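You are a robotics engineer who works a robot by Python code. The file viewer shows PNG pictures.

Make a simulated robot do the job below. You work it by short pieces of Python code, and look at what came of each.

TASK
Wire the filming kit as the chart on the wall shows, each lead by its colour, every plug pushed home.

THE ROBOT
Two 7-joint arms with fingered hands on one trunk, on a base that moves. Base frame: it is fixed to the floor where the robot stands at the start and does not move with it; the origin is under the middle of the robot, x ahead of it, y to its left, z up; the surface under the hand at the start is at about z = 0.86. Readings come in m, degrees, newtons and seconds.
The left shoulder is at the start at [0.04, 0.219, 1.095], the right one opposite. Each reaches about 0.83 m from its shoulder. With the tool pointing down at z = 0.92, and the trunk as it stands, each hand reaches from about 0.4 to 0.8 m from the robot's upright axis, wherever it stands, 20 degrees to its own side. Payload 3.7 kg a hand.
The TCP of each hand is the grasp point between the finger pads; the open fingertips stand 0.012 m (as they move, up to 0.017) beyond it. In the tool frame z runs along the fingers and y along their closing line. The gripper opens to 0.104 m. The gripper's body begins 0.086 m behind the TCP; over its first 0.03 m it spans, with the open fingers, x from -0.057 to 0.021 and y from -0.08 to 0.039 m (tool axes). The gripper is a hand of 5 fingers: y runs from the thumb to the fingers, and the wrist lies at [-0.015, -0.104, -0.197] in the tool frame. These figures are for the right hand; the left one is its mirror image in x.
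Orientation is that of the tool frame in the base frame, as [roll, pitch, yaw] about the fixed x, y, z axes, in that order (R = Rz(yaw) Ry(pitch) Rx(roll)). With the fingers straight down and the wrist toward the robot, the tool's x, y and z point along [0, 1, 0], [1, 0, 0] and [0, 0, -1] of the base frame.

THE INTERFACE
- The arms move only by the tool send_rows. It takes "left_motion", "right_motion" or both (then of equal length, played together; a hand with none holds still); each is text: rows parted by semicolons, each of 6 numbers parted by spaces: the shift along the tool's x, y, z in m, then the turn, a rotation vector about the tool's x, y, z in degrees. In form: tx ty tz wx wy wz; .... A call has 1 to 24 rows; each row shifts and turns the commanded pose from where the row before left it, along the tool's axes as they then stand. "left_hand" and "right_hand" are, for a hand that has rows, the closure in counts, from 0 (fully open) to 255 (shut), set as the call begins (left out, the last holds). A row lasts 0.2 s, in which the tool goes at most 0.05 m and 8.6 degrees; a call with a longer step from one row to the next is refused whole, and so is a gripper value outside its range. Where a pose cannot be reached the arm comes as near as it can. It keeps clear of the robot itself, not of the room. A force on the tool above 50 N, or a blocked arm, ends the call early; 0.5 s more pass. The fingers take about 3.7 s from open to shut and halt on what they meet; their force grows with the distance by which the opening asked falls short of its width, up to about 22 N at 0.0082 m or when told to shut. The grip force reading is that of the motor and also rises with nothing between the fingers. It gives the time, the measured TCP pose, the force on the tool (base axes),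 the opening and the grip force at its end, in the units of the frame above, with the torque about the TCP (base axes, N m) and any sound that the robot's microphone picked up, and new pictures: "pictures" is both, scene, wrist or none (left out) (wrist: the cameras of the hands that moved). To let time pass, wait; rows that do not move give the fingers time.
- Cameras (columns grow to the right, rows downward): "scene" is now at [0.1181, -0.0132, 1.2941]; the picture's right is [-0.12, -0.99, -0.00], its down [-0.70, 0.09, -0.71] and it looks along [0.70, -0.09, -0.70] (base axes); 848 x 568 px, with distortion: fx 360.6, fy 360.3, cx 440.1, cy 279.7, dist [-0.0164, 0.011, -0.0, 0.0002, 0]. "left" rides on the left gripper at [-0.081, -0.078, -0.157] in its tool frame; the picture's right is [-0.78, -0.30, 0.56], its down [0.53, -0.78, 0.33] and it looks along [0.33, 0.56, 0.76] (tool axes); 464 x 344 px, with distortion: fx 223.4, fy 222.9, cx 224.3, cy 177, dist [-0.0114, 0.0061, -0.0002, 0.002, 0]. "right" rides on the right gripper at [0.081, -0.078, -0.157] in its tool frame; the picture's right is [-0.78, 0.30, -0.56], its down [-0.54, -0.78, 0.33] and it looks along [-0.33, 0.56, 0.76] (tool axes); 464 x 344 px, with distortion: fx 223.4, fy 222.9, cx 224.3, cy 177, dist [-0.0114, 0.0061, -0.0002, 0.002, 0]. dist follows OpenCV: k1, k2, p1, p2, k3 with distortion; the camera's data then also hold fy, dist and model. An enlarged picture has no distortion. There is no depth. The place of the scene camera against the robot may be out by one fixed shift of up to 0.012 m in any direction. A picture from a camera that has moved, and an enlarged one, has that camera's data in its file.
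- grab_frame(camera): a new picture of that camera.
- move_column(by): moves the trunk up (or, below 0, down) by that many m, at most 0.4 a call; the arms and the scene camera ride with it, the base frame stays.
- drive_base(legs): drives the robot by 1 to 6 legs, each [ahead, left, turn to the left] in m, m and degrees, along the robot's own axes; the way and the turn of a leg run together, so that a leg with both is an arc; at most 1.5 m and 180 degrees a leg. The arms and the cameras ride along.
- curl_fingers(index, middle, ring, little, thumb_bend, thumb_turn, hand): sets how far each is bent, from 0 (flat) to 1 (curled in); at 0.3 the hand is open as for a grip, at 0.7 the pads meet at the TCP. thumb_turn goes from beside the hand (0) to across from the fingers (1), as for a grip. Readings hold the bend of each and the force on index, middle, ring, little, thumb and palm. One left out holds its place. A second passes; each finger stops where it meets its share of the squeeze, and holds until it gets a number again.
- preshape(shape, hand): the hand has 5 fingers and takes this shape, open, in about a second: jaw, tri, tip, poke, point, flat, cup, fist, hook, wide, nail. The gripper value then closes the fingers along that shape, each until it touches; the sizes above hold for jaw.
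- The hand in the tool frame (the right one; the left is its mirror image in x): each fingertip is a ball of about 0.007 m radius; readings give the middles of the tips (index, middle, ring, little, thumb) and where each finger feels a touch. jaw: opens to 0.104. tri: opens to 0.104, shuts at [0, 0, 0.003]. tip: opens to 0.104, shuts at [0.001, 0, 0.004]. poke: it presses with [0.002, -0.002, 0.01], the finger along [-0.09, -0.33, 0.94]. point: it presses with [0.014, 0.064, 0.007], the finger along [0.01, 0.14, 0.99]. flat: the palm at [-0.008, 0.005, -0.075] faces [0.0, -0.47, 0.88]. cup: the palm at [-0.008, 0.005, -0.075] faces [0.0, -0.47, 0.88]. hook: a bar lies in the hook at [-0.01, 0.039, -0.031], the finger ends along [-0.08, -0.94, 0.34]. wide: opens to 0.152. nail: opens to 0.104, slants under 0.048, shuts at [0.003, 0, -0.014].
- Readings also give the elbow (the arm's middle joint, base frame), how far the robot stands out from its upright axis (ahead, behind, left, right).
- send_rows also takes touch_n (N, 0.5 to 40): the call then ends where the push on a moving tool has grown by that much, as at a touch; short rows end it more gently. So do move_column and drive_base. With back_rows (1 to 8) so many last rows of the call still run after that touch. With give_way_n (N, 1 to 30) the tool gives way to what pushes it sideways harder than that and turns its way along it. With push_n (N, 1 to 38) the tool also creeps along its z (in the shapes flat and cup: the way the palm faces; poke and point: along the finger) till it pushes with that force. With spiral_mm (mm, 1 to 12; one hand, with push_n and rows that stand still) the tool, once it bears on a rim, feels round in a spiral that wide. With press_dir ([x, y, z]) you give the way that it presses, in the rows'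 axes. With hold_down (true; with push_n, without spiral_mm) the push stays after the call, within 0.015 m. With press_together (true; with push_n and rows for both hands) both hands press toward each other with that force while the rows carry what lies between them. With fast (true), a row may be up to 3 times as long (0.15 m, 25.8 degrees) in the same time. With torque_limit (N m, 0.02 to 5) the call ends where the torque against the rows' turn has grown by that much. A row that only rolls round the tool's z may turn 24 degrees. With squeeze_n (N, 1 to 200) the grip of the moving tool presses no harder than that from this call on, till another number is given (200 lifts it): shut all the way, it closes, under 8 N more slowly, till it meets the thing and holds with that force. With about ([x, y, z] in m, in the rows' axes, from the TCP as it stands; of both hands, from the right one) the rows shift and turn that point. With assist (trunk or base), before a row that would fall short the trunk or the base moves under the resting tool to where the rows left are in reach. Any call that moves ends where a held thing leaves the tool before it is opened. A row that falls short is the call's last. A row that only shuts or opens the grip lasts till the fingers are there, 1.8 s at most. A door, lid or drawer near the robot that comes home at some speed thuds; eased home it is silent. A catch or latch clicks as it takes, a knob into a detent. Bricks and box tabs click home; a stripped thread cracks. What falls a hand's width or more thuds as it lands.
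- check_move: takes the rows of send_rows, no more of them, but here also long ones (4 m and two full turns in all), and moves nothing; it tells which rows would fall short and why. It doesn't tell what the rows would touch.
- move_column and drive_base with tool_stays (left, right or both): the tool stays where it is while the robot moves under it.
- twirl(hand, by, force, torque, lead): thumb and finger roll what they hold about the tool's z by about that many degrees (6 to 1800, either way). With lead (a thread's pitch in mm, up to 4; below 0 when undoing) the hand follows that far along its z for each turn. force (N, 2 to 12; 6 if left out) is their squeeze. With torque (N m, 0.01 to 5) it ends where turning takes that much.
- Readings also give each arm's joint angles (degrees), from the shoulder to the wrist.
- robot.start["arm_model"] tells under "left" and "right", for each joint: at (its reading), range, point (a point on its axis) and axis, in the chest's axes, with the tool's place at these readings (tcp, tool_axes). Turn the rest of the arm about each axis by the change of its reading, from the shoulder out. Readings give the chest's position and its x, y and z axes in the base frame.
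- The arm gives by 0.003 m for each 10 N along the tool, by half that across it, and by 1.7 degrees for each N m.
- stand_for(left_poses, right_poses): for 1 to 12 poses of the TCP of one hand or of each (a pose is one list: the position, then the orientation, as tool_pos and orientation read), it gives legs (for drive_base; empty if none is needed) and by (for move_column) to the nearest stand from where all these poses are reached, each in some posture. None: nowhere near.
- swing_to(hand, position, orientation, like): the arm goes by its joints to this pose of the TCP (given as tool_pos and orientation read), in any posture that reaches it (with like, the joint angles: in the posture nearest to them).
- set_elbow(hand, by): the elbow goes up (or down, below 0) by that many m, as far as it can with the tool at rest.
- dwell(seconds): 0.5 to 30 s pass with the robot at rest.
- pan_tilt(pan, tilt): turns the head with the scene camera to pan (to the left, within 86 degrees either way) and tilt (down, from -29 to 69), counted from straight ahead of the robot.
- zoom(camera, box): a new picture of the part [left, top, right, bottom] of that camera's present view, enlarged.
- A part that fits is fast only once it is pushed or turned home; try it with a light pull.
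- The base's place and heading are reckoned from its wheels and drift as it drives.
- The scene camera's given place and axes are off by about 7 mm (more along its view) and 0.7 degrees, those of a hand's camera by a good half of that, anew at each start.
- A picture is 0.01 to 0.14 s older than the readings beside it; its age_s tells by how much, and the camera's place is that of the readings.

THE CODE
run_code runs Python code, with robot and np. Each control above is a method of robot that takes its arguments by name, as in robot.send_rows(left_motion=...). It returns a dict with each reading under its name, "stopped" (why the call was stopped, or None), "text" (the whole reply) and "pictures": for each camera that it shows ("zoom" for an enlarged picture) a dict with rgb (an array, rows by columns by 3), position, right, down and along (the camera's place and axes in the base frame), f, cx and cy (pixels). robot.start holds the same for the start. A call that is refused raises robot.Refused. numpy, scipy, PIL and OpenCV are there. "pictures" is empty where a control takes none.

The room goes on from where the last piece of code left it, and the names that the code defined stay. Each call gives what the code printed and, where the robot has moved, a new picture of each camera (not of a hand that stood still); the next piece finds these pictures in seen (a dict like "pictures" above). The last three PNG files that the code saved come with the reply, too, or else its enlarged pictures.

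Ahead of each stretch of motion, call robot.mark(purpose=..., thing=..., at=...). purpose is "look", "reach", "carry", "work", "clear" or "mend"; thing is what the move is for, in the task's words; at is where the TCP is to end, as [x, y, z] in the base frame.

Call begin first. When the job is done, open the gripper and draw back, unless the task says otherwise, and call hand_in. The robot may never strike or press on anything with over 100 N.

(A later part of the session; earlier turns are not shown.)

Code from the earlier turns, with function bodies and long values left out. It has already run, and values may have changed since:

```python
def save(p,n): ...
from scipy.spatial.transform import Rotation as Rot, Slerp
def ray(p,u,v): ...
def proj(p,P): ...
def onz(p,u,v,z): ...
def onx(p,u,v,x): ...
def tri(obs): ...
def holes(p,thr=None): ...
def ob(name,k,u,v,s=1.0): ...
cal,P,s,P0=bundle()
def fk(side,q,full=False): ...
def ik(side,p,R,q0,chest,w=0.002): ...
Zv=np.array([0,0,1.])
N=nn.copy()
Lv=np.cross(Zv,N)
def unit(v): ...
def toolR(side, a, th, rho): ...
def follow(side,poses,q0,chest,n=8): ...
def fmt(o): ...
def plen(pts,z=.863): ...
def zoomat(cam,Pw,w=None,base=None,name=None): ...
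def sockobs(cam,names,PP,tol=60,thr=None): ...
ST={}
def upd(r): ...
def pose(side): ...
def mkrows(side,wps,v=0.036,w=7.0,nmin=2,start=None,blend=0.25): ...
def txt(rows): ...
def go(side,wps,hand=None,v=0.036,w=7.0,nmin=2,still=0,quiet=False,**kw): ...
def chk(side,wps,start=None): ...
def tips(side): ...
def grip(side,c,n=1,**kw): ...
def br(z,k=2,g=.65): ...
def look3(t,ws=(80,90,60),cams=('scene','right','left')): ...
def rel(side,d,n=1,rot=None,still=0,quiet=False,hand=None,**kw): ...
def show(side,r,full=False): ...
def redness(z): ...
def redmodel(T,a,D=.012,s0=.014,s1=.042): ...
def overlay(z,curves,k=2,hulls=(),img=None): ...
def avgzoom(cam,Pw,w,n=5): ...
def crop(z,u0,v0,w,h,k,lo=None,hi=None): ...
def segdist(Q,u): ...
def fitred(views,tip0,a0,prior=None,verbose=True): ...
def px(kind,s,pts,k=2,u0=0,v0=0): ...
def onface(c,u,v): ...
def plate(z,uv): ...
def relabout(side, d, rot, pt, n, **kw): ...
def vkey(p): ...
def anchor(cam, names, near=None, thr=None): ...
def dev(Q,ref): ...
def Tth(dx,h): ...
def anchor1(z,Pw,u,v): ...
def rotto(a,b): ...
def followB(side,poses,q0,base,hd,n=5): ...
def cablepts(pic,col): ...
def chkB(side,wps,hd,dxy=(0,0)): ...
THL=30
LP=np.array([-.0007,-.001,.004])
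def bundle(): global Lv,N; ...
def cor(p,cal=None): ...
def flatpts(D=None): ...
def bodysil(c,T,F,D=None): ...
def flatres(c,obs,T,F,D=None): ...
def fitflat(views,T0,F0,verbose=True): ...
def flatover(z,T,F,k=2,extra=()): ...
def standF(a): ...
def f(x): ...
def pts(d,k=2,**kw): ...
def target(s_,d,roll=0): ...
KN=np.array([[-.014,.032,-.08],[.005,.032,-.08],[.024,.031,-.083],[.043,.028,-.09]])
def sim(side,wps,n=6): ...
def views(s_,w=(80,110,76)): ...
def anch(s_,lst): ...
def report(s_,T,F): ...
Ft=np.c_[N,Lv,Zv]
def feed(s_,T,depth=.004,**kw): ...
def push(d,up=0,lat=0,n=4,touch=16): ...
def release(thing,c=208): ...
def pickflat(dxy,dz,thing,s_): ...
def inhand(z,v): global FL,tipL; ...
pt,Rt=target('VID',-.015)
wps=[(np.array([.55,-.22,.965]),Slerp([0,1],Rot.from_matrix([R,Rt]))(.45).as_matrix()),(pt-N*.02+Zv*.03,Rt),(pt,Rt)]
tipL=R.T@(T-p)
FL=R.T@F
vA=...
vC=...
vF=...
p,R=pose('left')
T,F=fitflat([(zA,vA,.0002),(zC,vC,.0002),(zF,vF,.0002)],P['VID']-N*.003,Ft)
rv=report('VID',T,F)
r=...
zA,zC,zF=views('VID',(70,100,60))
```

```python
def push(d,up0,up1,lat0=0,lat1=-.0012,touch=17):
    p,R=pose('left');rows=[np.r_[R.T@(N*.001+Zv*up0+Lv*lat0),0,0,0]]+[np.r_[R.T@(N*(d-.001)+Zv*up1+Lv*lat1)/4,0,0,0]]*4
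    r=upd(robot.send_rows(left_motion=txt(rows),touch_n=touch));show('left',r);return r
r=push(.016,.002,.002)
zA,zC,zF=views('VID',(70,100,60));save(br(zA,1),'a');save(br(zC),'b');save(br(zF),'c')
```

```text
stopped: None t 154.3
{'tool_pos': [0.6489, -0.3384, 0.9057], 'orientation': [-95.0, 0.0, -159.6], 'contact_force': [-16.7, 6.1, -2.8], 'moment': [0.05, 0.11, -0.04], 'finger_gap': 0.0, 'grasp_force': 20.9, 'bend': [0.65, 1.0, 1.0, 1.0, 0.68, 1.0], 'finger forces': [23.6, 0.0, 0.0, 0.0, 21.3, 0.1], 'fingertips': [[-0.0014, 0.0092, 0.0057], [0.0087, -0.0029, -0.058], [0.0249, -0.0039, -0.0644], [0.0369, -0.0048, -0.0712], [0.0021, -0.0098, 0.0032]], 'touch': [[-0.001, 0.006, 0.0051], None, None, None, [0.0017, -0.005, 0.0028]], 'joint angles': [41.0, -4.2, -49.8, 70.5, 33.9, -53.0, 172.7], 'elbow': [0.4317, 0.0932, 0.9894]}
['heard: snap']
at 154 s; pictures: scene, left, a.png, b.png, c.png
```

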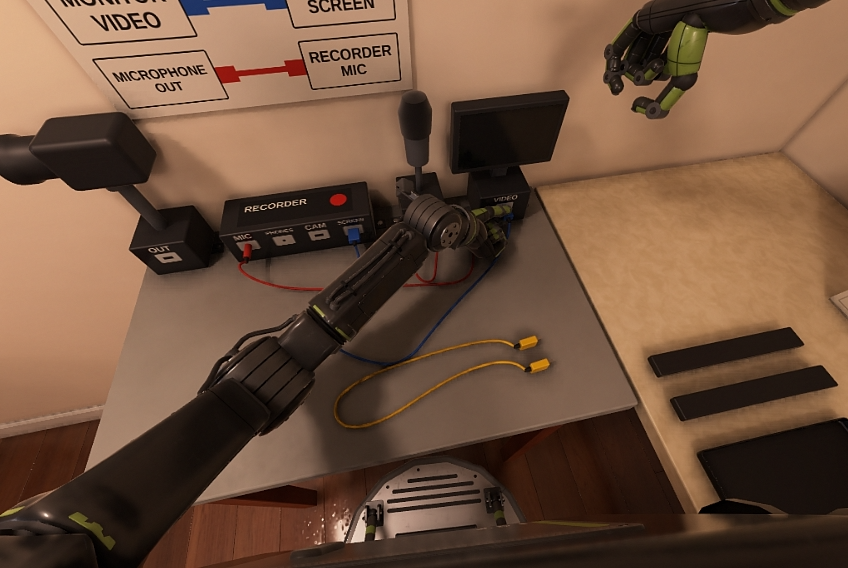

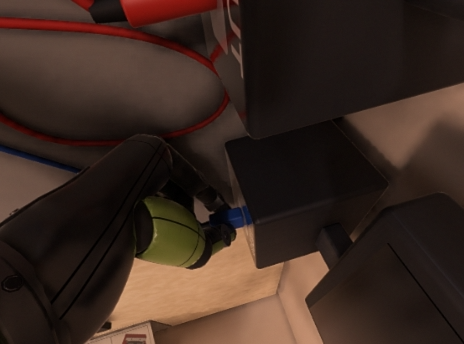

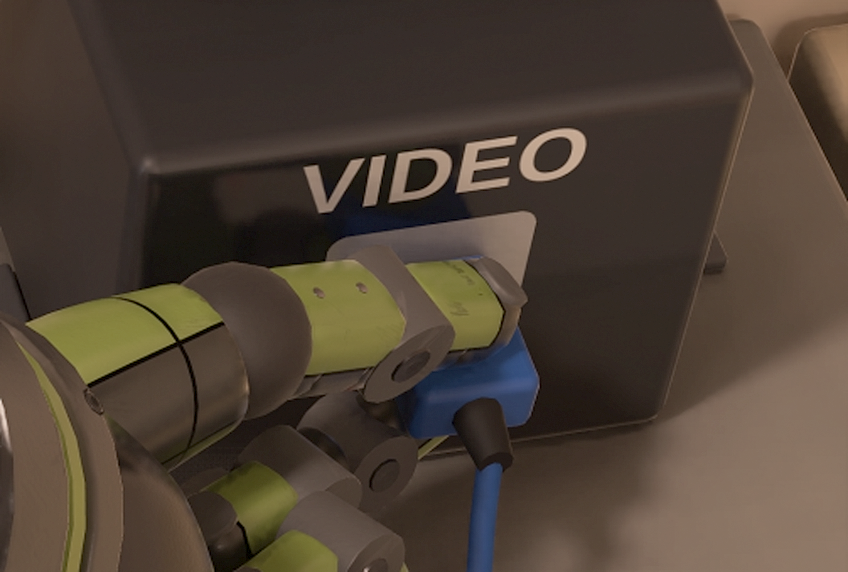

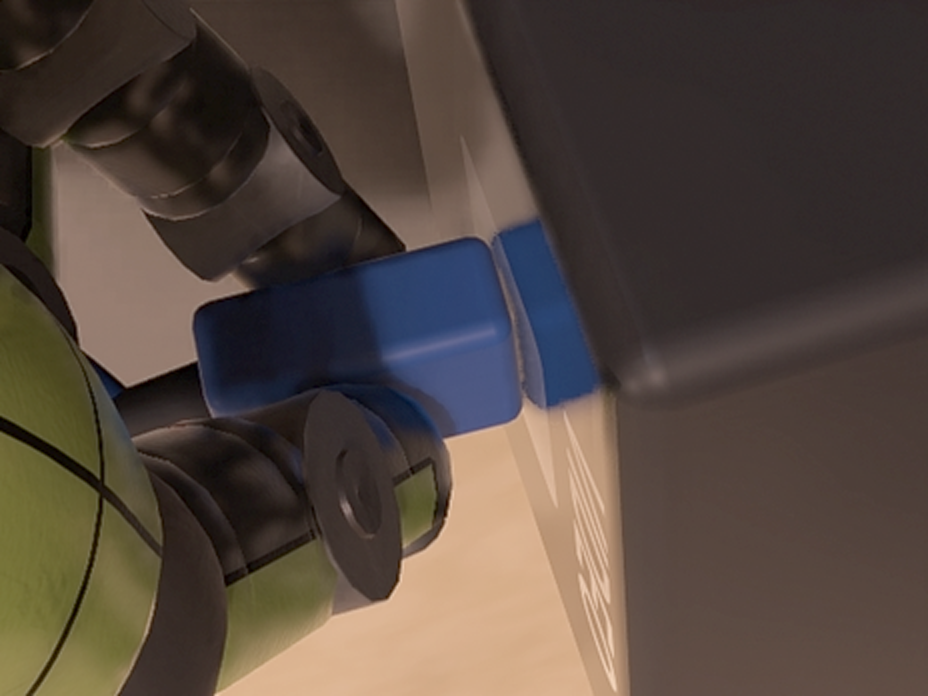

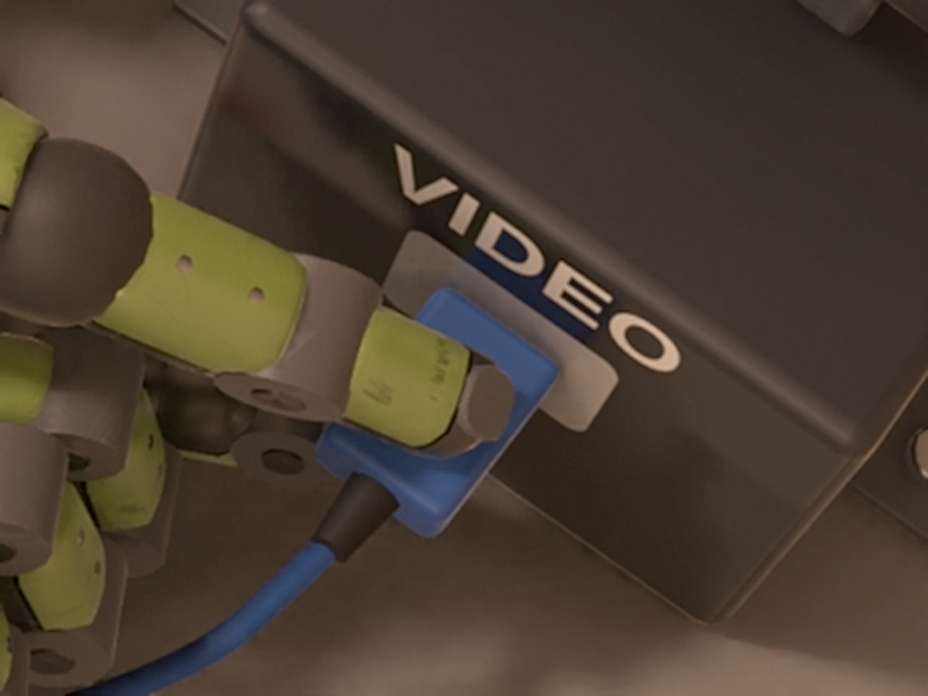

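```python
r=rel('left',-N*.013-Zv*.003+Lv*.0015,5,still=2,squeeze_n=5)
zA,zC,zF=views('VID',(70,100,60));save(br(zC),'b')
zB=avgzoom('scene',(P['y1b']+P['y2b'])/2+[0,-.02,0],80,2);ay=unit([-.05,-1,0])
im=flatover(zB,P['y1b']+ay*.0468,standF(ay),1);save(im,'a')
z=robot.zoom(camera='scene',box=[325,315,465,410])['pictures']['zoom'];save(br(z,1),'c')
```

```text
stopped: None t 156.2
{'tool_pos': [0.6473, -0.3377, 0.9034], 'orientation': [-94.4, 0.5, -159.4], 'contact_force': [3.5, -2.1, -2.5], 'mean force': [3.41, -3.13, -1.22], 'moment': [0.01, 0.04, 0.0], 'finger_gap': 0.0015, 'grasp_force': 5.3, 'bend': [0.66, 1.0, 1.0, 1.0, 0.68, 1.0], 'finger forces': [7.0, 0.1, 0.1, 0.0, 5.7, 0.1], 'fingertips': [[-0.0014, 0.0092, 0.0057], [0.0087, -0.0029, -0.058], [0.0245, -0.0045, -0.0633], [0.037, -0.0066, -0.0703], [-0.0012, -0.0135, 0.0043]], 'touch': [[-0.001, 0.0043, 0.0054], None, None, None, [-0.0011, -0.0066, 0.0036]], 'joint angles': [38.8, -4.4, -48.5, 73.0, 30.8, -53.7, 173.0], 'elbow': [0.4252, 0.0925, 0.9794]}
at 156 s; pictures: scene, left, b.png, a.png, c.png
```

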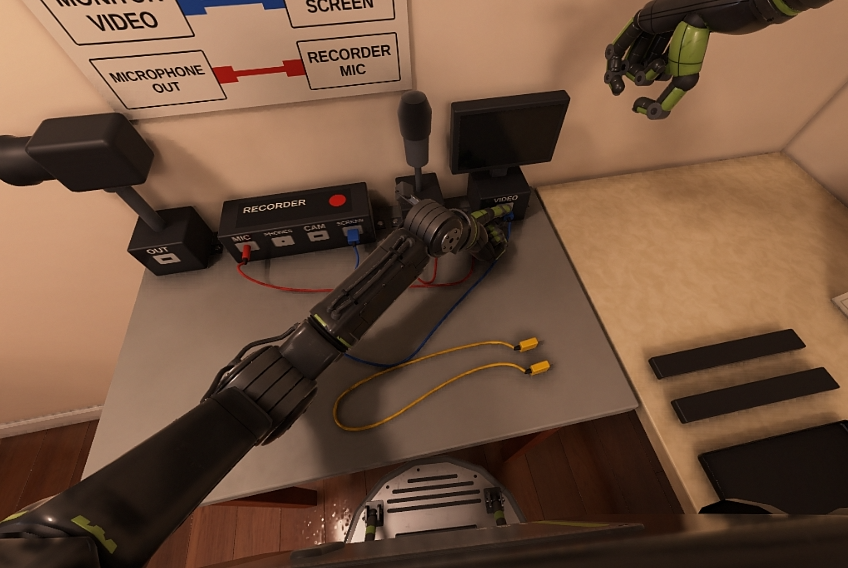

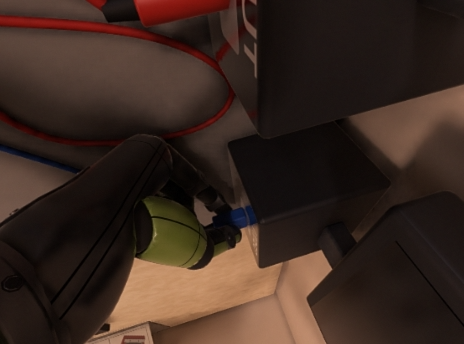

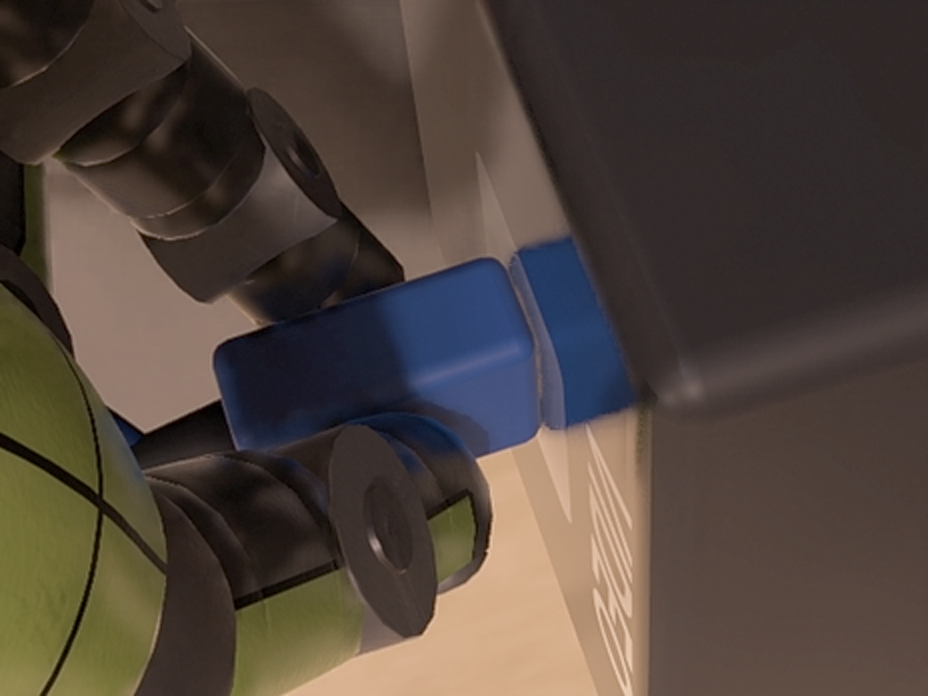

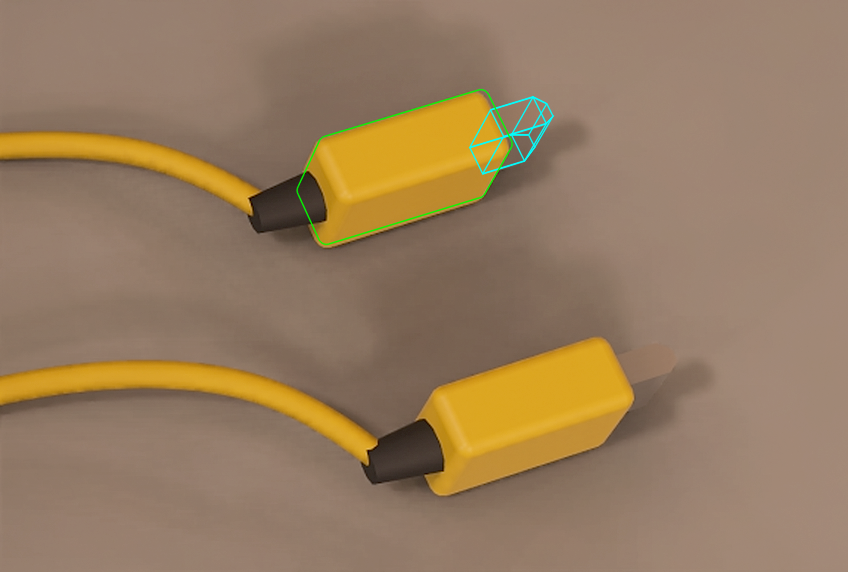

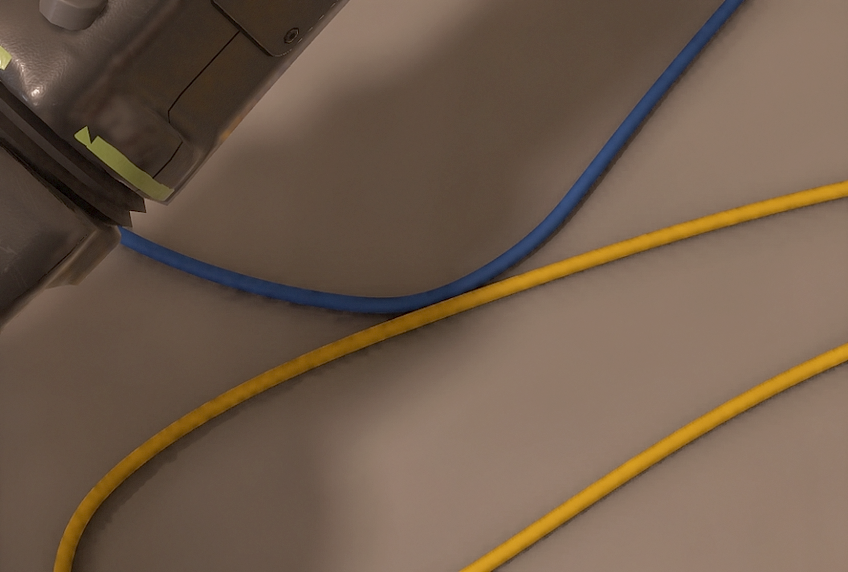

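```python
Ty1=P['y1b']+ay*.0468+[-.0003,0,0]
Rl=toolR('left',unit(ay+[.0,0,0]),THL,-6);gb=Ty1-ay*.0265+Zv*.0018+[.0005,0,0]
p,R=pose('left');e=p-R[:,2]*.032-N*.012+Zv*.04
wps=[(gb-Rl@LP+Zv*.06+[.03,0,0],Rl),(gb-Rl@LP+Zv*.023,Rl)]
chk('left',[(e,R)]+wps+[(gb-Rl@LP,Rl)])
release('blue plug in monitor VIDEO',c=208)
robot.mark(purpose='reach',thing='yellow lead, first plug',at=(gb-Rl@LP).tolist())
sim('left',wps)
r=go('left',wps)
zC=avgzoom('left',gb+[0,0,.01],120,2);save(flatover(zC,Ty1,standF(ay),2,[t+.001*np.eye(3) for t in tips('left')[[0,4]]]),'b')
zF=avgzoom('right',gb+[0,0,.01],76,2);save(flatover(zF,Ty1,standF(ay),2,[t+.001*np.eye(3) for t in tips('left')[[0,4]]]),'c')
print(tips('left')[[0,4]].mean(0),gb)
```

```text
every row is in reach
left fingertips at the last pose, as now bent (base frame): [[0.419, -0.266, 0.874], [0.404, -0.225, 0.922], [0.404, -0.208, 0.919], [0.403, -0.195, 0.918], [0.397, -0.265, 0.872]]
None [0.6, -0.8, 0.2] [0.0, 0.0, 0.0, 0.0, 0.0, 0.1]
[55, 0, -92, 114, 5, -99, 122] e0.0 r0.0 w0.0 elb[0.48 0.1  1.04]
[47, -1, -95, 112, -3, -99, 122] e0.0 r0.0 w0.0 elb[0.45 0.09 1.  ]
stopped: None t 164.4
{'tool_pos': [0.4132, -0.2639, 0.8981], 'orientation': [173.0, 29.6, 83.6], 'contact_force': [1.4, -1.1, -0.5], 'moment': [0.0, 0.03, -0.04], 'finger_gap': 0.0219, 'grasp_force': 0.1, 'bend': [0.62, 0.93, 0.95, 0.96, 0.61, 1.0], 'finger forces': [0.1, 0.1, 0.1, 0.0, 0.0, 0.1], 'fingertips': [[0.0, 0.0174, 0.0046], [0.0085, -0.0038, -0.0484], [0.0249, -0.007, -0.0555], [0.0355, -0.0089, -0.0625], [0.0001, -0.018, 0.0027]], 'joint angles': [53.4, -1.5, -99.7, 112.6, 1.2, -99.0, 127.9], 'elbow': [0.4721, 0.0952, 1.0287]}
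[ 0.4131 -0.2657  0.8949] [ 0.4118 -0.266   0.872 ]
at 164 s; pictures: scene, left, b.png, c.png
```

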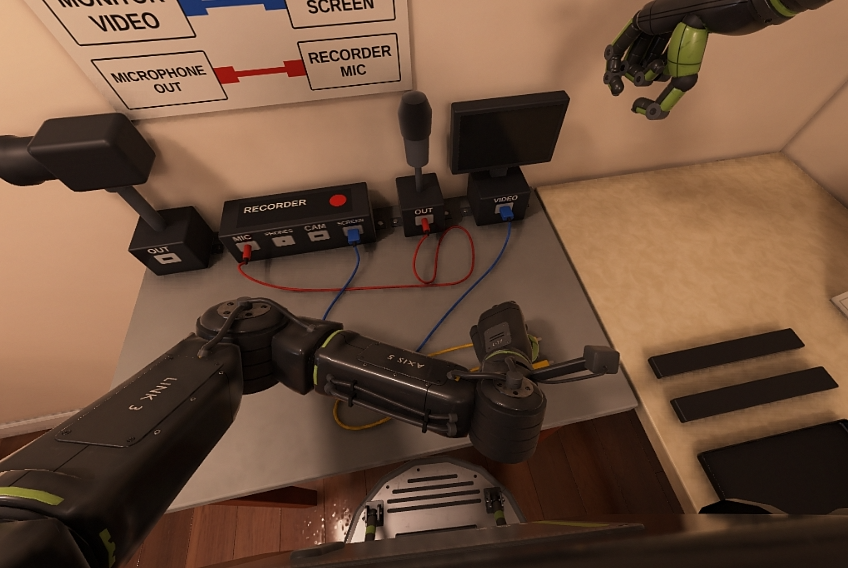

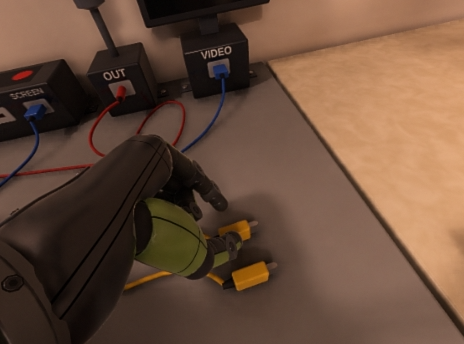

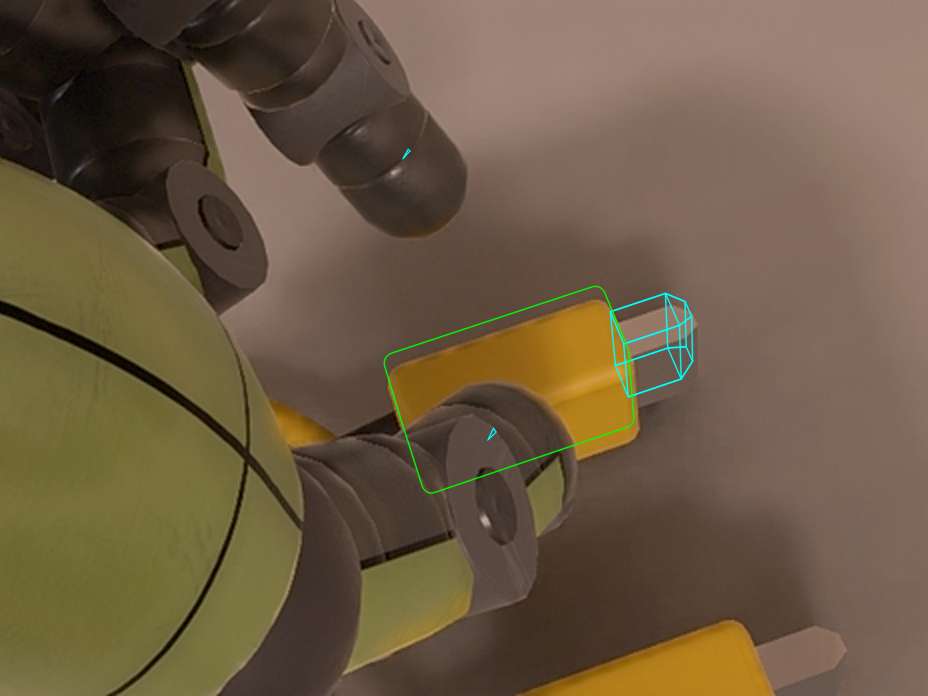

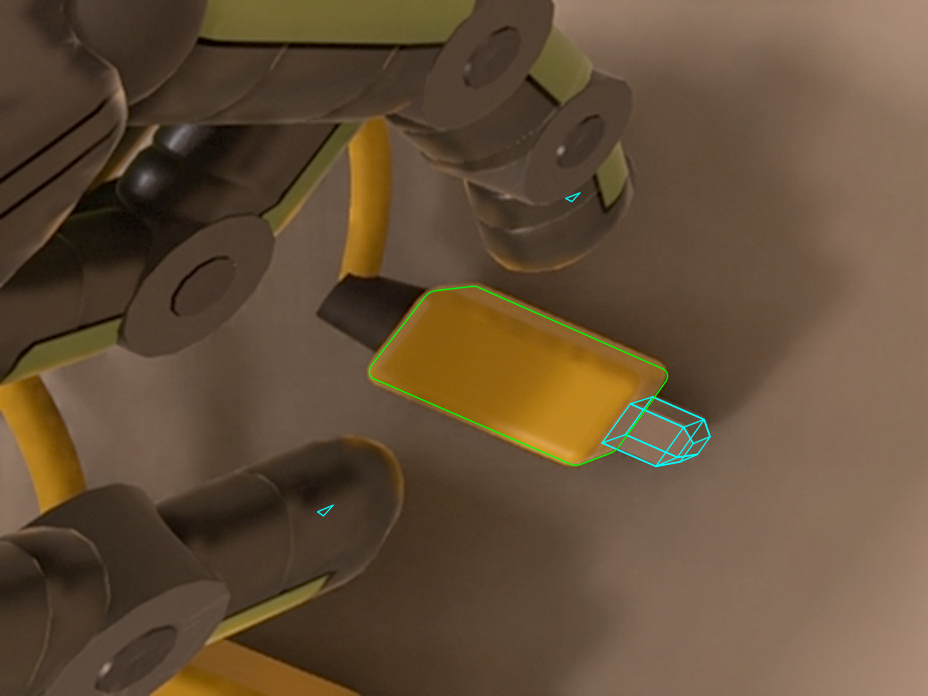

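```python
r=pickflat([-.0004,0],-.0228,'yellow lead, plug to recorder CAM','CAM')
p,R=pose('left')
zC=avgzoom('left',p+R@LP+ay*.006,78,4);save(br(zC),'b')
zF=avgzoom('right',p+R@LP+ay*.006,76,4);save(br(zF),'c')
```

```text
None [0.0, 0.0, 0.0, 0.1, 0.0, 0.0] [ 0.4102 -0.2664  0.8738]
stopped: None t 167.5
{'tool_pos': [0.4104, -0.2644, 0.8772], 'orientation': [173.1, 29.6, 83.7], 'contact_force': [-0.8, 0.6, -0.2], 'mean force': [0.14, 0.02, 0.27], 'moment': [0.01, 0.03, 0.05], 'finger_gap': 0.0082, 'grasp_force': 12.3, 'bend': [0.68, 0.98, 1.0, 1.0, 0.66, 1.0], 'finger forces': [10.5, 0.0, 0.0, 0.1, 10.6, 0.0], 'fingertips': [[-0.0019, 0.0091, 0.0046], [0.0091, -0.0038, -0.0554], [0.0241, -0.0069, -0.0615], [0.0364, -0.008, -0.0664], [0.0001, -0.0111, 0.0018]], 'touch': [[-0.0019, 0.0051, 0.0043], None, None, None, [0.0007, -0.0063, 0.0031]], 'joint angles': [52.1, -1.2, -102.0, 110.1, -0.6, -96.4, 129.6], 'elbow': [0.4677, 0.0968, 1.0212]}
stopped: None t 169.5
{'tool_pos': [0.4156, -0.263, 0.9149], 'orientation': [173.0, 29.6, 83.6], 'contact_force': [0.0, -0.4, 0.5], 'moment': [-0.01, 0.0, 0.0], 'finger_gap': 0.0078, 'grasp_force': 11.8, 'bend': [0.68, 1.0, 1.0, 1.0, 0.66, 1.0], 'finger forces': [10.4, 0.1, 0.0, 0.0, 10.4, 0.0], 'fingertips': [[-0.0019, 0.0091, 0.0046], [0.0078, -0.002, -0.0593], [0.026, -0.0044, -0.0641], [0.0371, -0.0053, -0.0703], [-0.0015, -0.0112, 0.0025]], 'touch': [[-0.0015, 0.0051, 0.0045], None, None, None, [-0.001, -0.0062, 0.0028]], 'joint angles': [55.0, -1.6, -97.8, 114.5, 3.3, -100.8, 126.9], 'elbow': [0.4747, 0.0904, 1.0325]}
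at 170 s; pictures: scene, left, b.png, c.png
```

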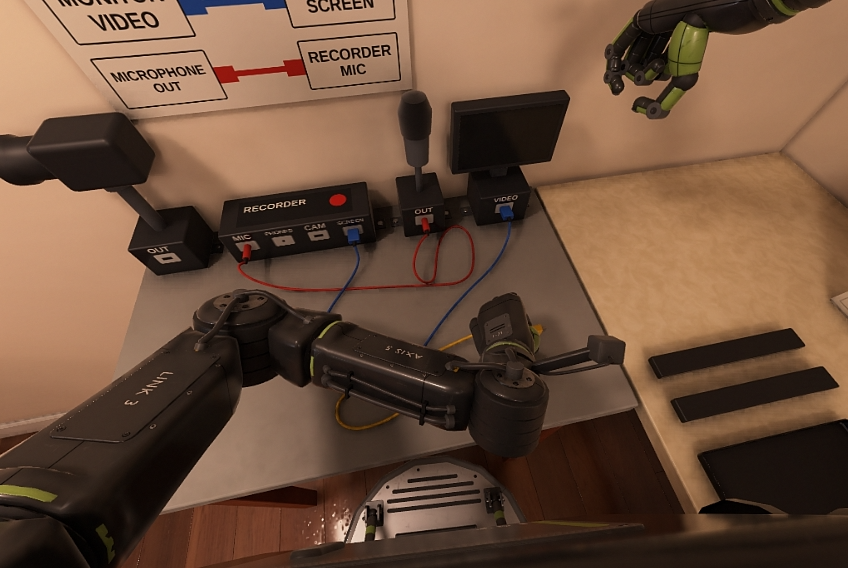

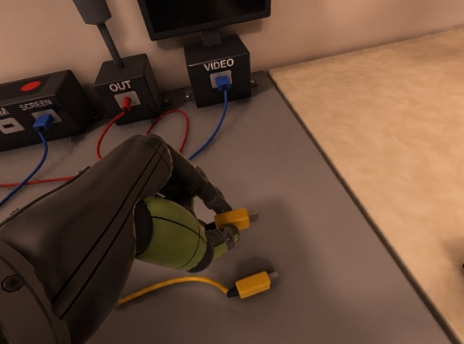

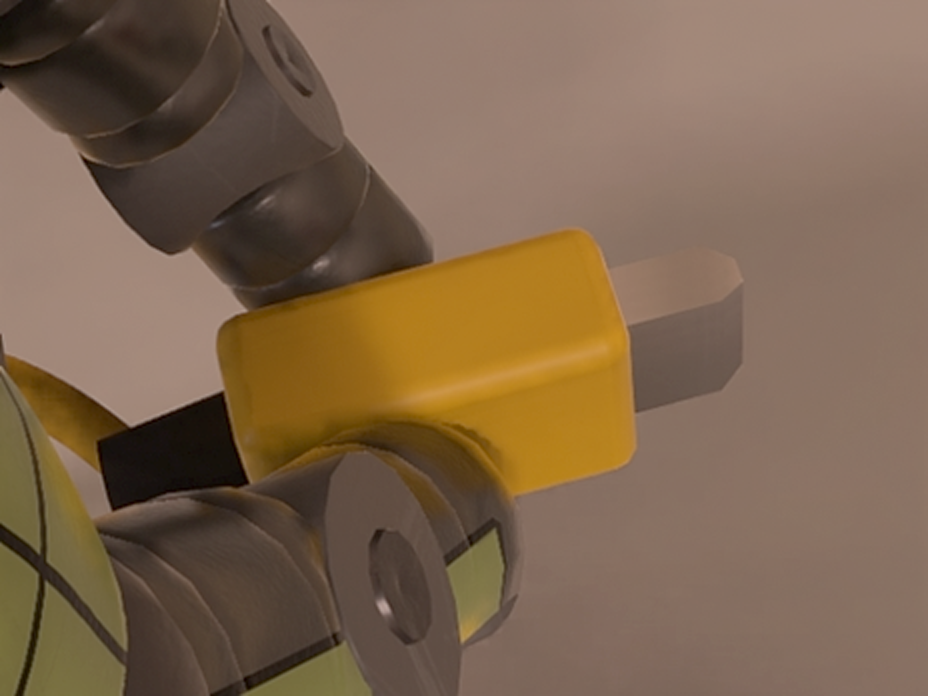

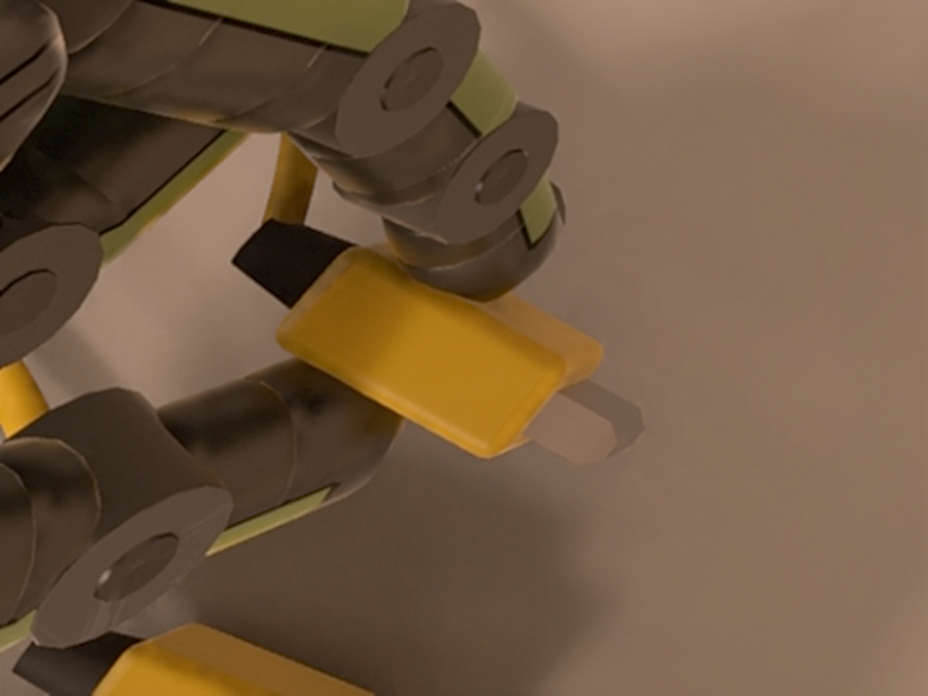

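```python
vC=px('sil',0,[(245,313),(400,272),(555,230),(598,248),(622,312),(636,415),(620,467),(525,492),(240,455),(218,352)])+pts({'t+-':(735,261),'t++':(743,282),'c+-':(702,248),'c++':(721,301),'c-+':(722,390),'t-+':(742,366),'boot':(105,474)})+px('edge',('c++','r++'),[(632,325)])+px('edge',('c+-','r+-'),[(612,269)])+px('edge',('c-+','r-+'),[(640,412)])
inhand(zC,vC)
pt,Rt=target('CAM',.009);print([dev(pt+Rt@k,'CAM') for k in KN],'cam',dev(pt+Rt@[-.081,-.078,-.157],'CAM'))
pt,Rt=target('CAM',-.015)
wps=[(np.array([.53,-.15,.965]),Slerp([0,1],Rot.from_matrix([R,Rt]))(.45).as_matrix()),(pt-N*.02+Zv*.035,Rt),(pt,Rt)]
chk('left',wps+[target('CAM',.015)]);sim('left',wps,4)
r=go('left',wps[:2],v=.03,w=6.5)
if r['left_elbow'][2]>.955 and not r['stopped']:
    r=go('left',wps[2:],v=.012,touch_n=4)
p,R=pose('left')
zA,zC,zF=views('CAM',(70,110,60));save(br(zA,1),'a');save(br(zC),'b');save(br(zF),'c')
```

```text
depth fix by fingers 0.0040540200390747246
[-0.0226 -0.0039  0.0174] 
 [[-0.8716 -0.4892  0.0317]
 [-0.072   0.0637 -0.9954]
 [ 0.4849 -0.8698 -0.0907]]
[array([-48.3,  82.8, -26.6]), array([-64.9,  73.5, -26. ]), array([-82.8,  66.7, -24.1]), array([-102.6,   63.3,  -19.9])] cam [-19.4 175.5  87.8]
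every row is in reach
left fingertips at the last pose, as now bent (base frame): [[0.709, 0.003, 0.894], [0.679, 0.058, 0.91], [0.661, 0.057, 0.914], [0.648, 0.058, 0.915], [0.709, 0.003, 0.915]]
[44, 29, -64, 128, 27, -84, 147] e0.0 r0.0 w0.0 elb[0.47 0.26 1.02]
[21, 54, -33, 111, 76, -51, 156] e0.0 r0.0 w0.0 elb[0.38 0.4  1.05]
[22, 50, -35, 103, 77, -49, 150] e0.0 r0.0 w0.0 elb[0.38 0.39 1.03]
stopped: None t 174.9
{'tool_pos': [0.6567, 0.0141, 0.9373], 'orientation': [-94.8, -1.7, -159.4], 'contact_force': [-0.5, -1.1, -0.1], 'moment': [0.02, -0.01, -0.03], 'finger_gap': 0.0079, 'grasp_force': 12.5, 'bend': [0.68, 1.0, 1.0, 1.0, 0.66, 1.0], 'finger forces': [11.2, 0.1, 0.0, 0.0, 11.0, 0.0], 'fingertips': [[-0.0019, 0.0091, 0.0046], [0.0078, -0.002, -0.0593], [0.026, -0.0044, -0.0641], [0.0371, -0.0053, -0.0703], [-0.0007, -0.0102, 0.0021]], 'touch': [[-0.0022, 0.0052, 0.003], None, None, None, [-0.0009, -0.0063, 0.0028]], 'joint angles': [22.3, 55.1, -34.9, 110.9, 76.3, -49.3, 156.4], 'elbow': [0.3827, 0.4047, 1.0491]}
stopped: None t 176.8
{'tool_pos': [0.6768, 0.0096, 0.9052], 'orientation': [-95.3, -2.2, -159.3], 'contact_force': [-0.4, 0.4, -0.3], 'moment': [0.0, 0.04, -0.02], 'finger_gap': 0.0057, 'grasp_force': 11.9, 'bend': [0.68, 1.0, 1.0, 1.0, 0.67, 1.0], 'finger forces': [11.1, 0.0, 0.1, 0.1, 11.0, 0.1], 'fingertips': [[-0.0019, 0.0091, 0.0046], [0.0078, -0.002, -0.0593], [0.026, -0.0044, -0.0641], [0.0371, -0.0053, -0.0703], [0.0018, -0.0108, 0.0033]], 'touch': [[-0.002, 0.0048, 0.0048], None, None, None, [0.0001, -0.0061, 0.0032]], 'joint angles': [23.4, 50.7, -36.6, 103.1, 77.1, -48.8, 150.6], 'elbow': [0.3875, 0.3892, 1.031]}
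at 177 s; pictures: scene, left, a.png, b.png, c.png
```

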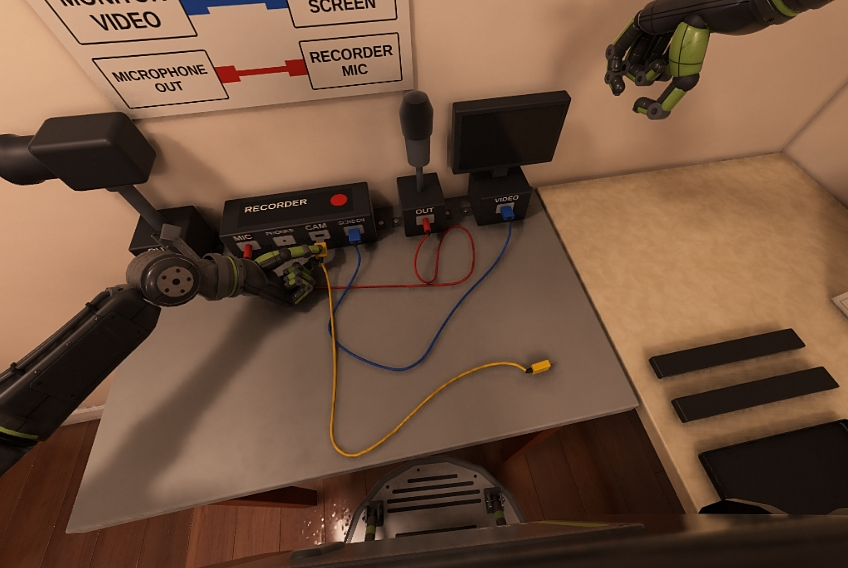

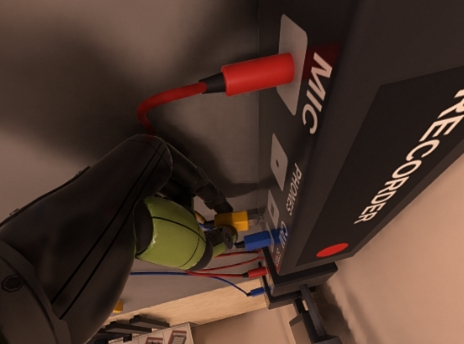

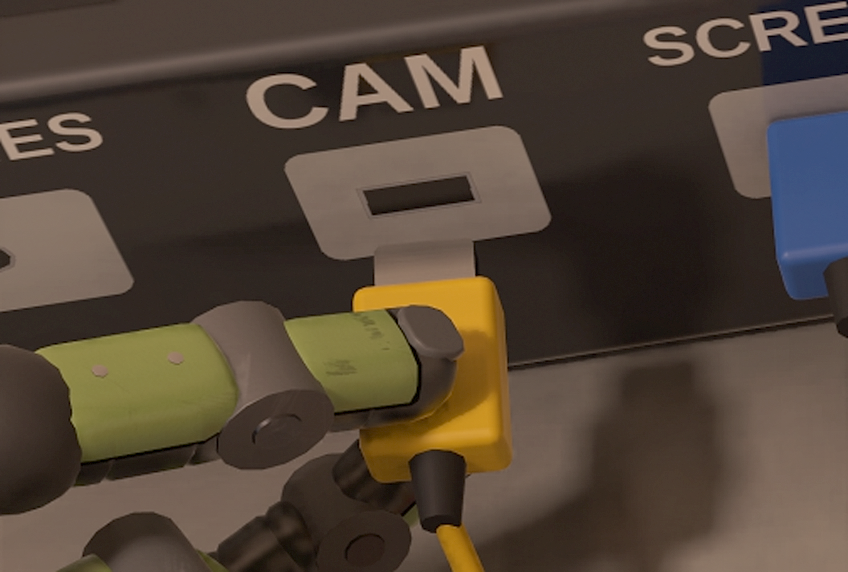

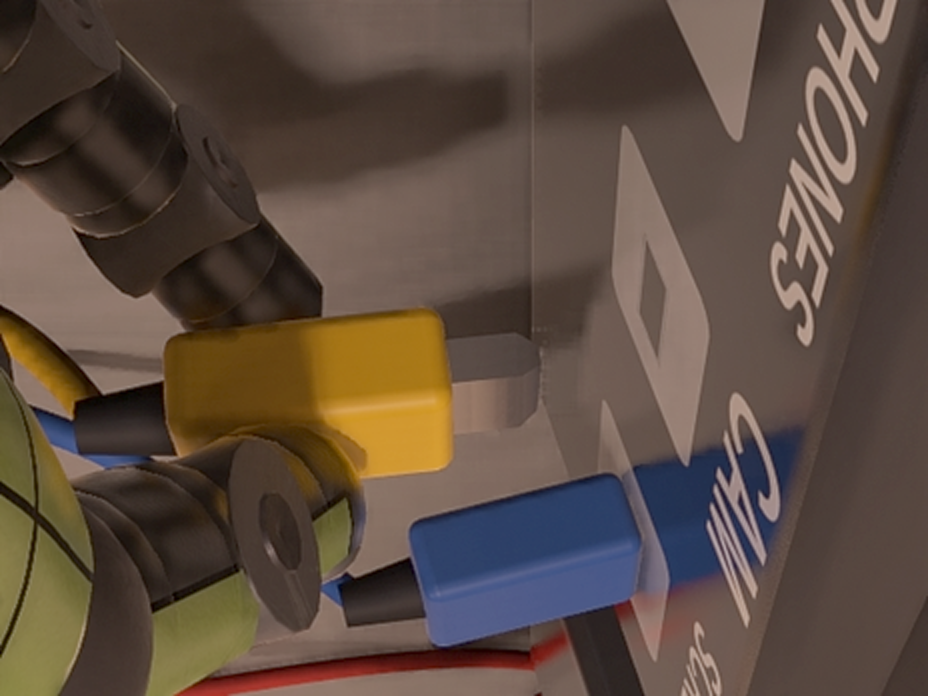

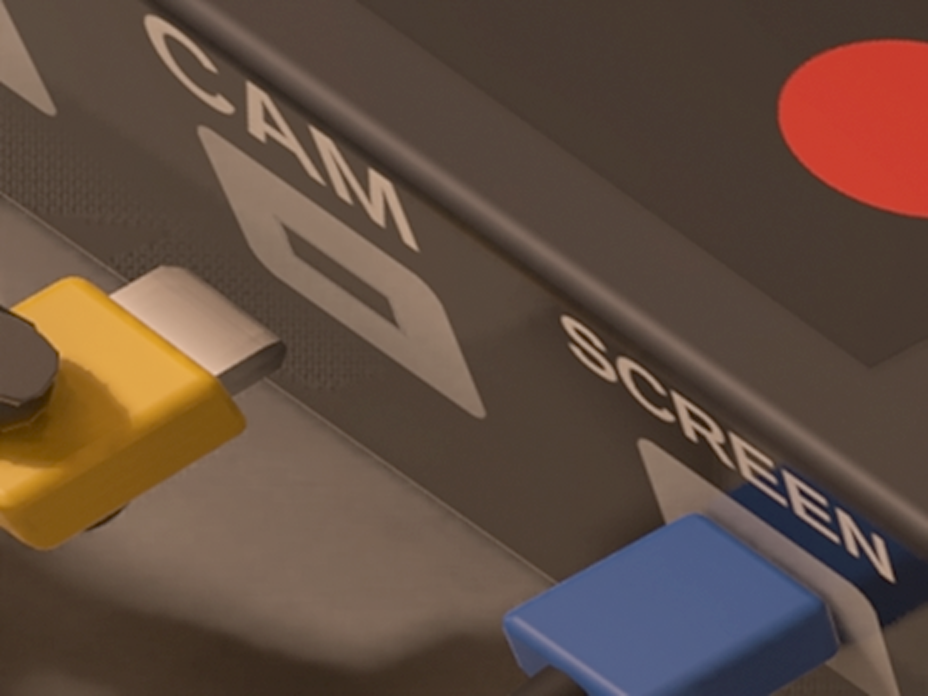

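```python
anch('CAM',[(zA,(419,195),1),(zC,(653,296),2),(zF,(338,273),2)])
vA=pts({'t++':(381,246),'t-+':(466,240),'boot':(441,520)},1)+px('edge',('c++','r++'),[(375,275)],1)+px('edge',('c-+','r-+'),[(475,265)],1)+px('sil',0,[(380,286),(470,277),(503,315),(511,430),(495,471),(395,482),(362,445)],1)
vC=px('sil',0,[(195,332),(300,320),(410,309),(444,330),(451,380),(453,445),(435,470),(370,477),(164,375),(174,445)],2)+pts({'t+-':(537,344),'t++':(541,363),'c+-':(514,332),'c-+':(521,427),'t-+':(537,411),'boot':(77,427)},2)+px('edge',('c+-','r+-'),[(452,339)],2)+px('edge',('c-+','r-+'),[(458,433)],2)
vF=px('sil',0,[(30,297),(100,291),(238,408),(215,447),(80,533),(20,539)],2)+pts({'c++':(163,266),'t-+':(285,342),'c--':(276,369)},2)
p,R=pose('left')
print(dev(p+R@tipL,'CAM'))
T,F=fitflat([(zA,vA,.0002),(zC,vC,.0002),(zF,vF,.0002)],p+R@tipL,R@FL); rv=report('CAM',T,F);print(rv)
save(flatover(zA,T,F,1),'a');save(flatover(zC,T,F,2),'b');save(flatover(zF,T,F,2),'c')
```

```text
shift [ 0.2018 -0.0663  0.1831]
shift [ 0.3755  0.0385 -0.0194]
shift [-0.8846 -0.1643 -0.6536]
[-13.3  -1.7   1. ]
res [-0.6  1.4 -0.3  2.6  0.2 -0.5 -1.6  0.   0.9  0.1 -0.6  1.2  1.5 -1.3 -0.6  1.3  1.8 -2.2  0.8 -0.2  1.6  0.2  0.4 -0.3  0.5  0.4 -0.1  0.8  0.8  0.3  0.6
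 -0.1  0.8 -0.4  1.3  0.4 -0.2 -1.1 -0.3 -0.2 -1.   0.6  0.3 -0.2 -0.  -0.2 -1.  -0.9 -0.  -0.  -0.6 -1.5  0.5  0.3 -1.7  0.7 -5.  -2.7  1.9 -0.3] sd mm [0.2 0.2 0.2] deg [0.5 0.3 0.2] shifts [-0.1  0.3 -0.1  0.2 -0.   0.3 -0.  -0.2 -0.2]
tip [-13.8  -2.1   4.3] roll,pitch(down),yaw [ 4.6 -8.3 -0.5]
[-3.2651  8.8669  0.4682]
at 177 s; pictures: a.png, b.png, c.png
```

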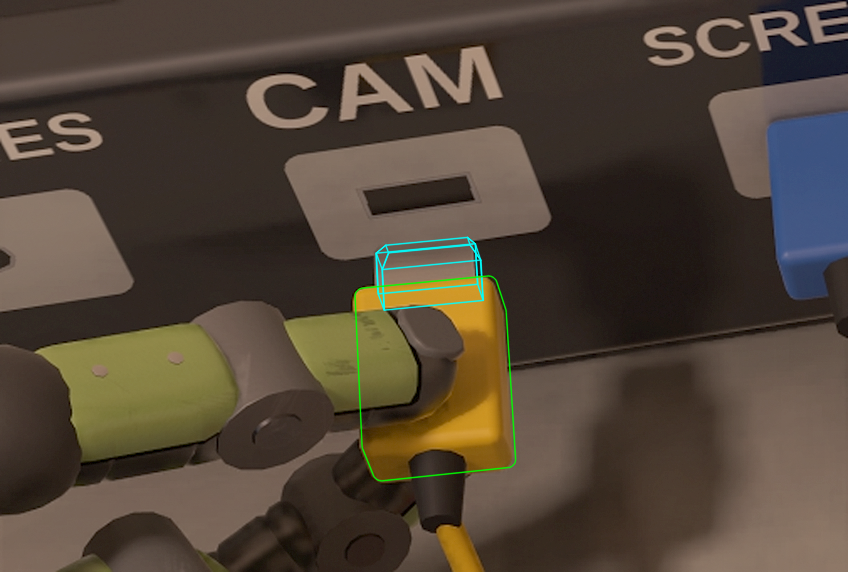

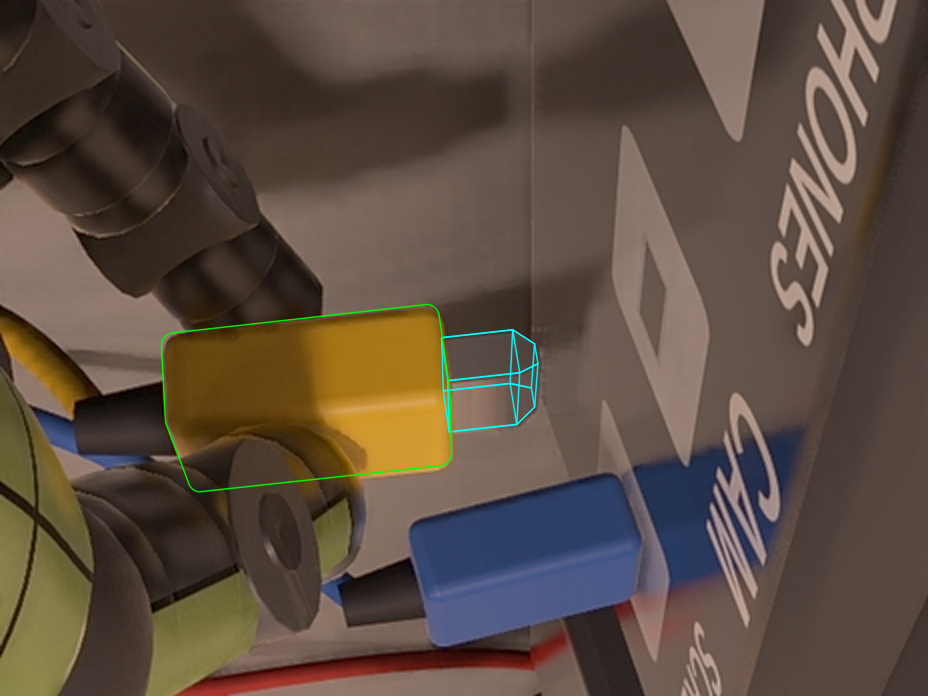

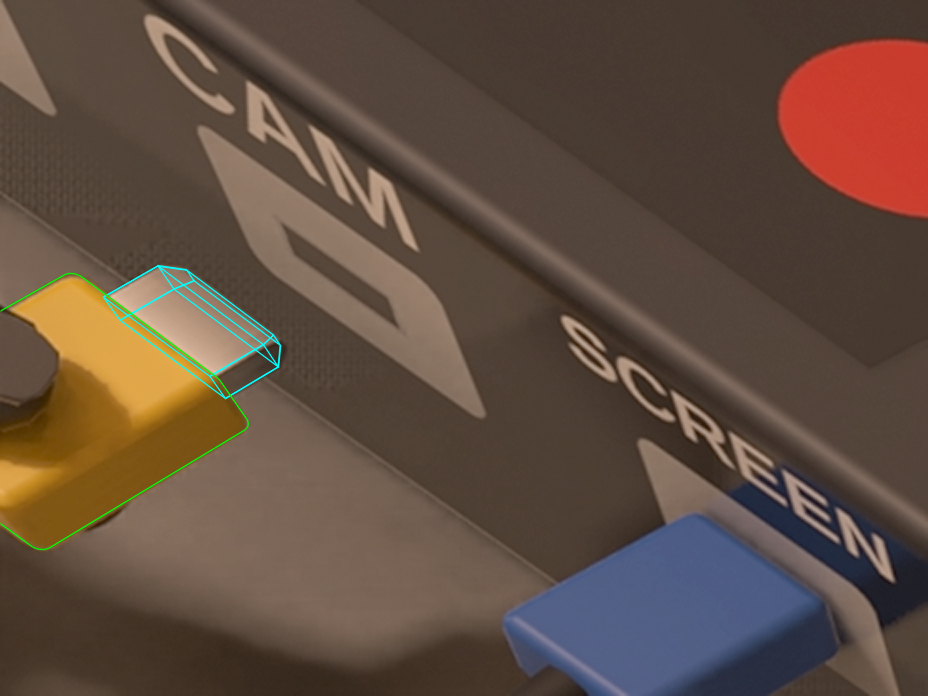

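```python
tipL_old,FL_old=tipL.copy(),FL.copy()
tipL=R.T@(T-p);FL=R.T@F
pt,Rt=target('CAM',-.003)
print('now',[dev(p+R@k,'CAM') for k in KN])
print('then',[dev(pt+Rt@k,'CAM') for k in KN])
print('tips now',[dev(t,'CAM') for t in tips('left')])
print('tips then',[dev(pt+Rt@R.T@(t-p),'CAM') for t in tips('left')])
print('tips in plug frame',[(1000*F.T@(t-T)).round(1) for t in tips('left')[[0,4]]])
chk('left',[(pt,Rt)]);sim('left',[(pt,Rt)],2)
print(ST['left_finger forces'],ST['left_contact_force'])
print('cam then',dev(pt+Rt@np.array([-.081,-.078,-.157]),'CAM'))
```

```text
now [array([-70.9,  81. , -25.3]), array([-87.4,  71.7, -24.6]), array([-105.4,   65. ,  -22.6]), array([-125.1,   61.6,  -18.2])]
then [array([-64.9,  80.4, -27.5]), array([-81. ,  71.1, -23.7]), array([-98.4,  64.5, -18.6]), array([-117.2,   61.4,  -11.2])]
tips now [array([-38.6,   0.1,  -9.9]), array([-77.2,  50.3,   7.4]), array([-95.2,  45.4,  11. ]), array([-107.8,   45.3,   12.9]), array([-40.9,  -1.8,  10.2])]
tips then [array([-29.6,   1. , -10.6]), array([-66. ,  52.3,   8.1]), array([-83.2,  47.6,  14.6]), array([-95.4,  47.7,  18.3]), array([-29. ,   0.7,   9.7])]
tips in plug frame [array([-26.6,   1. , -10.6]), array([-26. ,   0.7,   9.7])]
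every row is in reach
left fingertips at the last pose, as now bent (base frame): [[0.688, 0.008, 0.895], [0.659, 0.064, 0.913], [0.642, 0.063, 0.919], [0.63, 0.064, 0.923], [0.689, 0.008, 0.915]]
[27, 48, -36, 96, 87, -55, 148] e0.0 r0.0 w0.0 elb[0.4  0.38 1.03]
[11.1, 0.0, 0.1, 0.1, 11.0, 0.1] [-0.4, 0.4, -0.3]
cam then [-20.5 182.2  73.3]
at 177 s; pictures: scene
```

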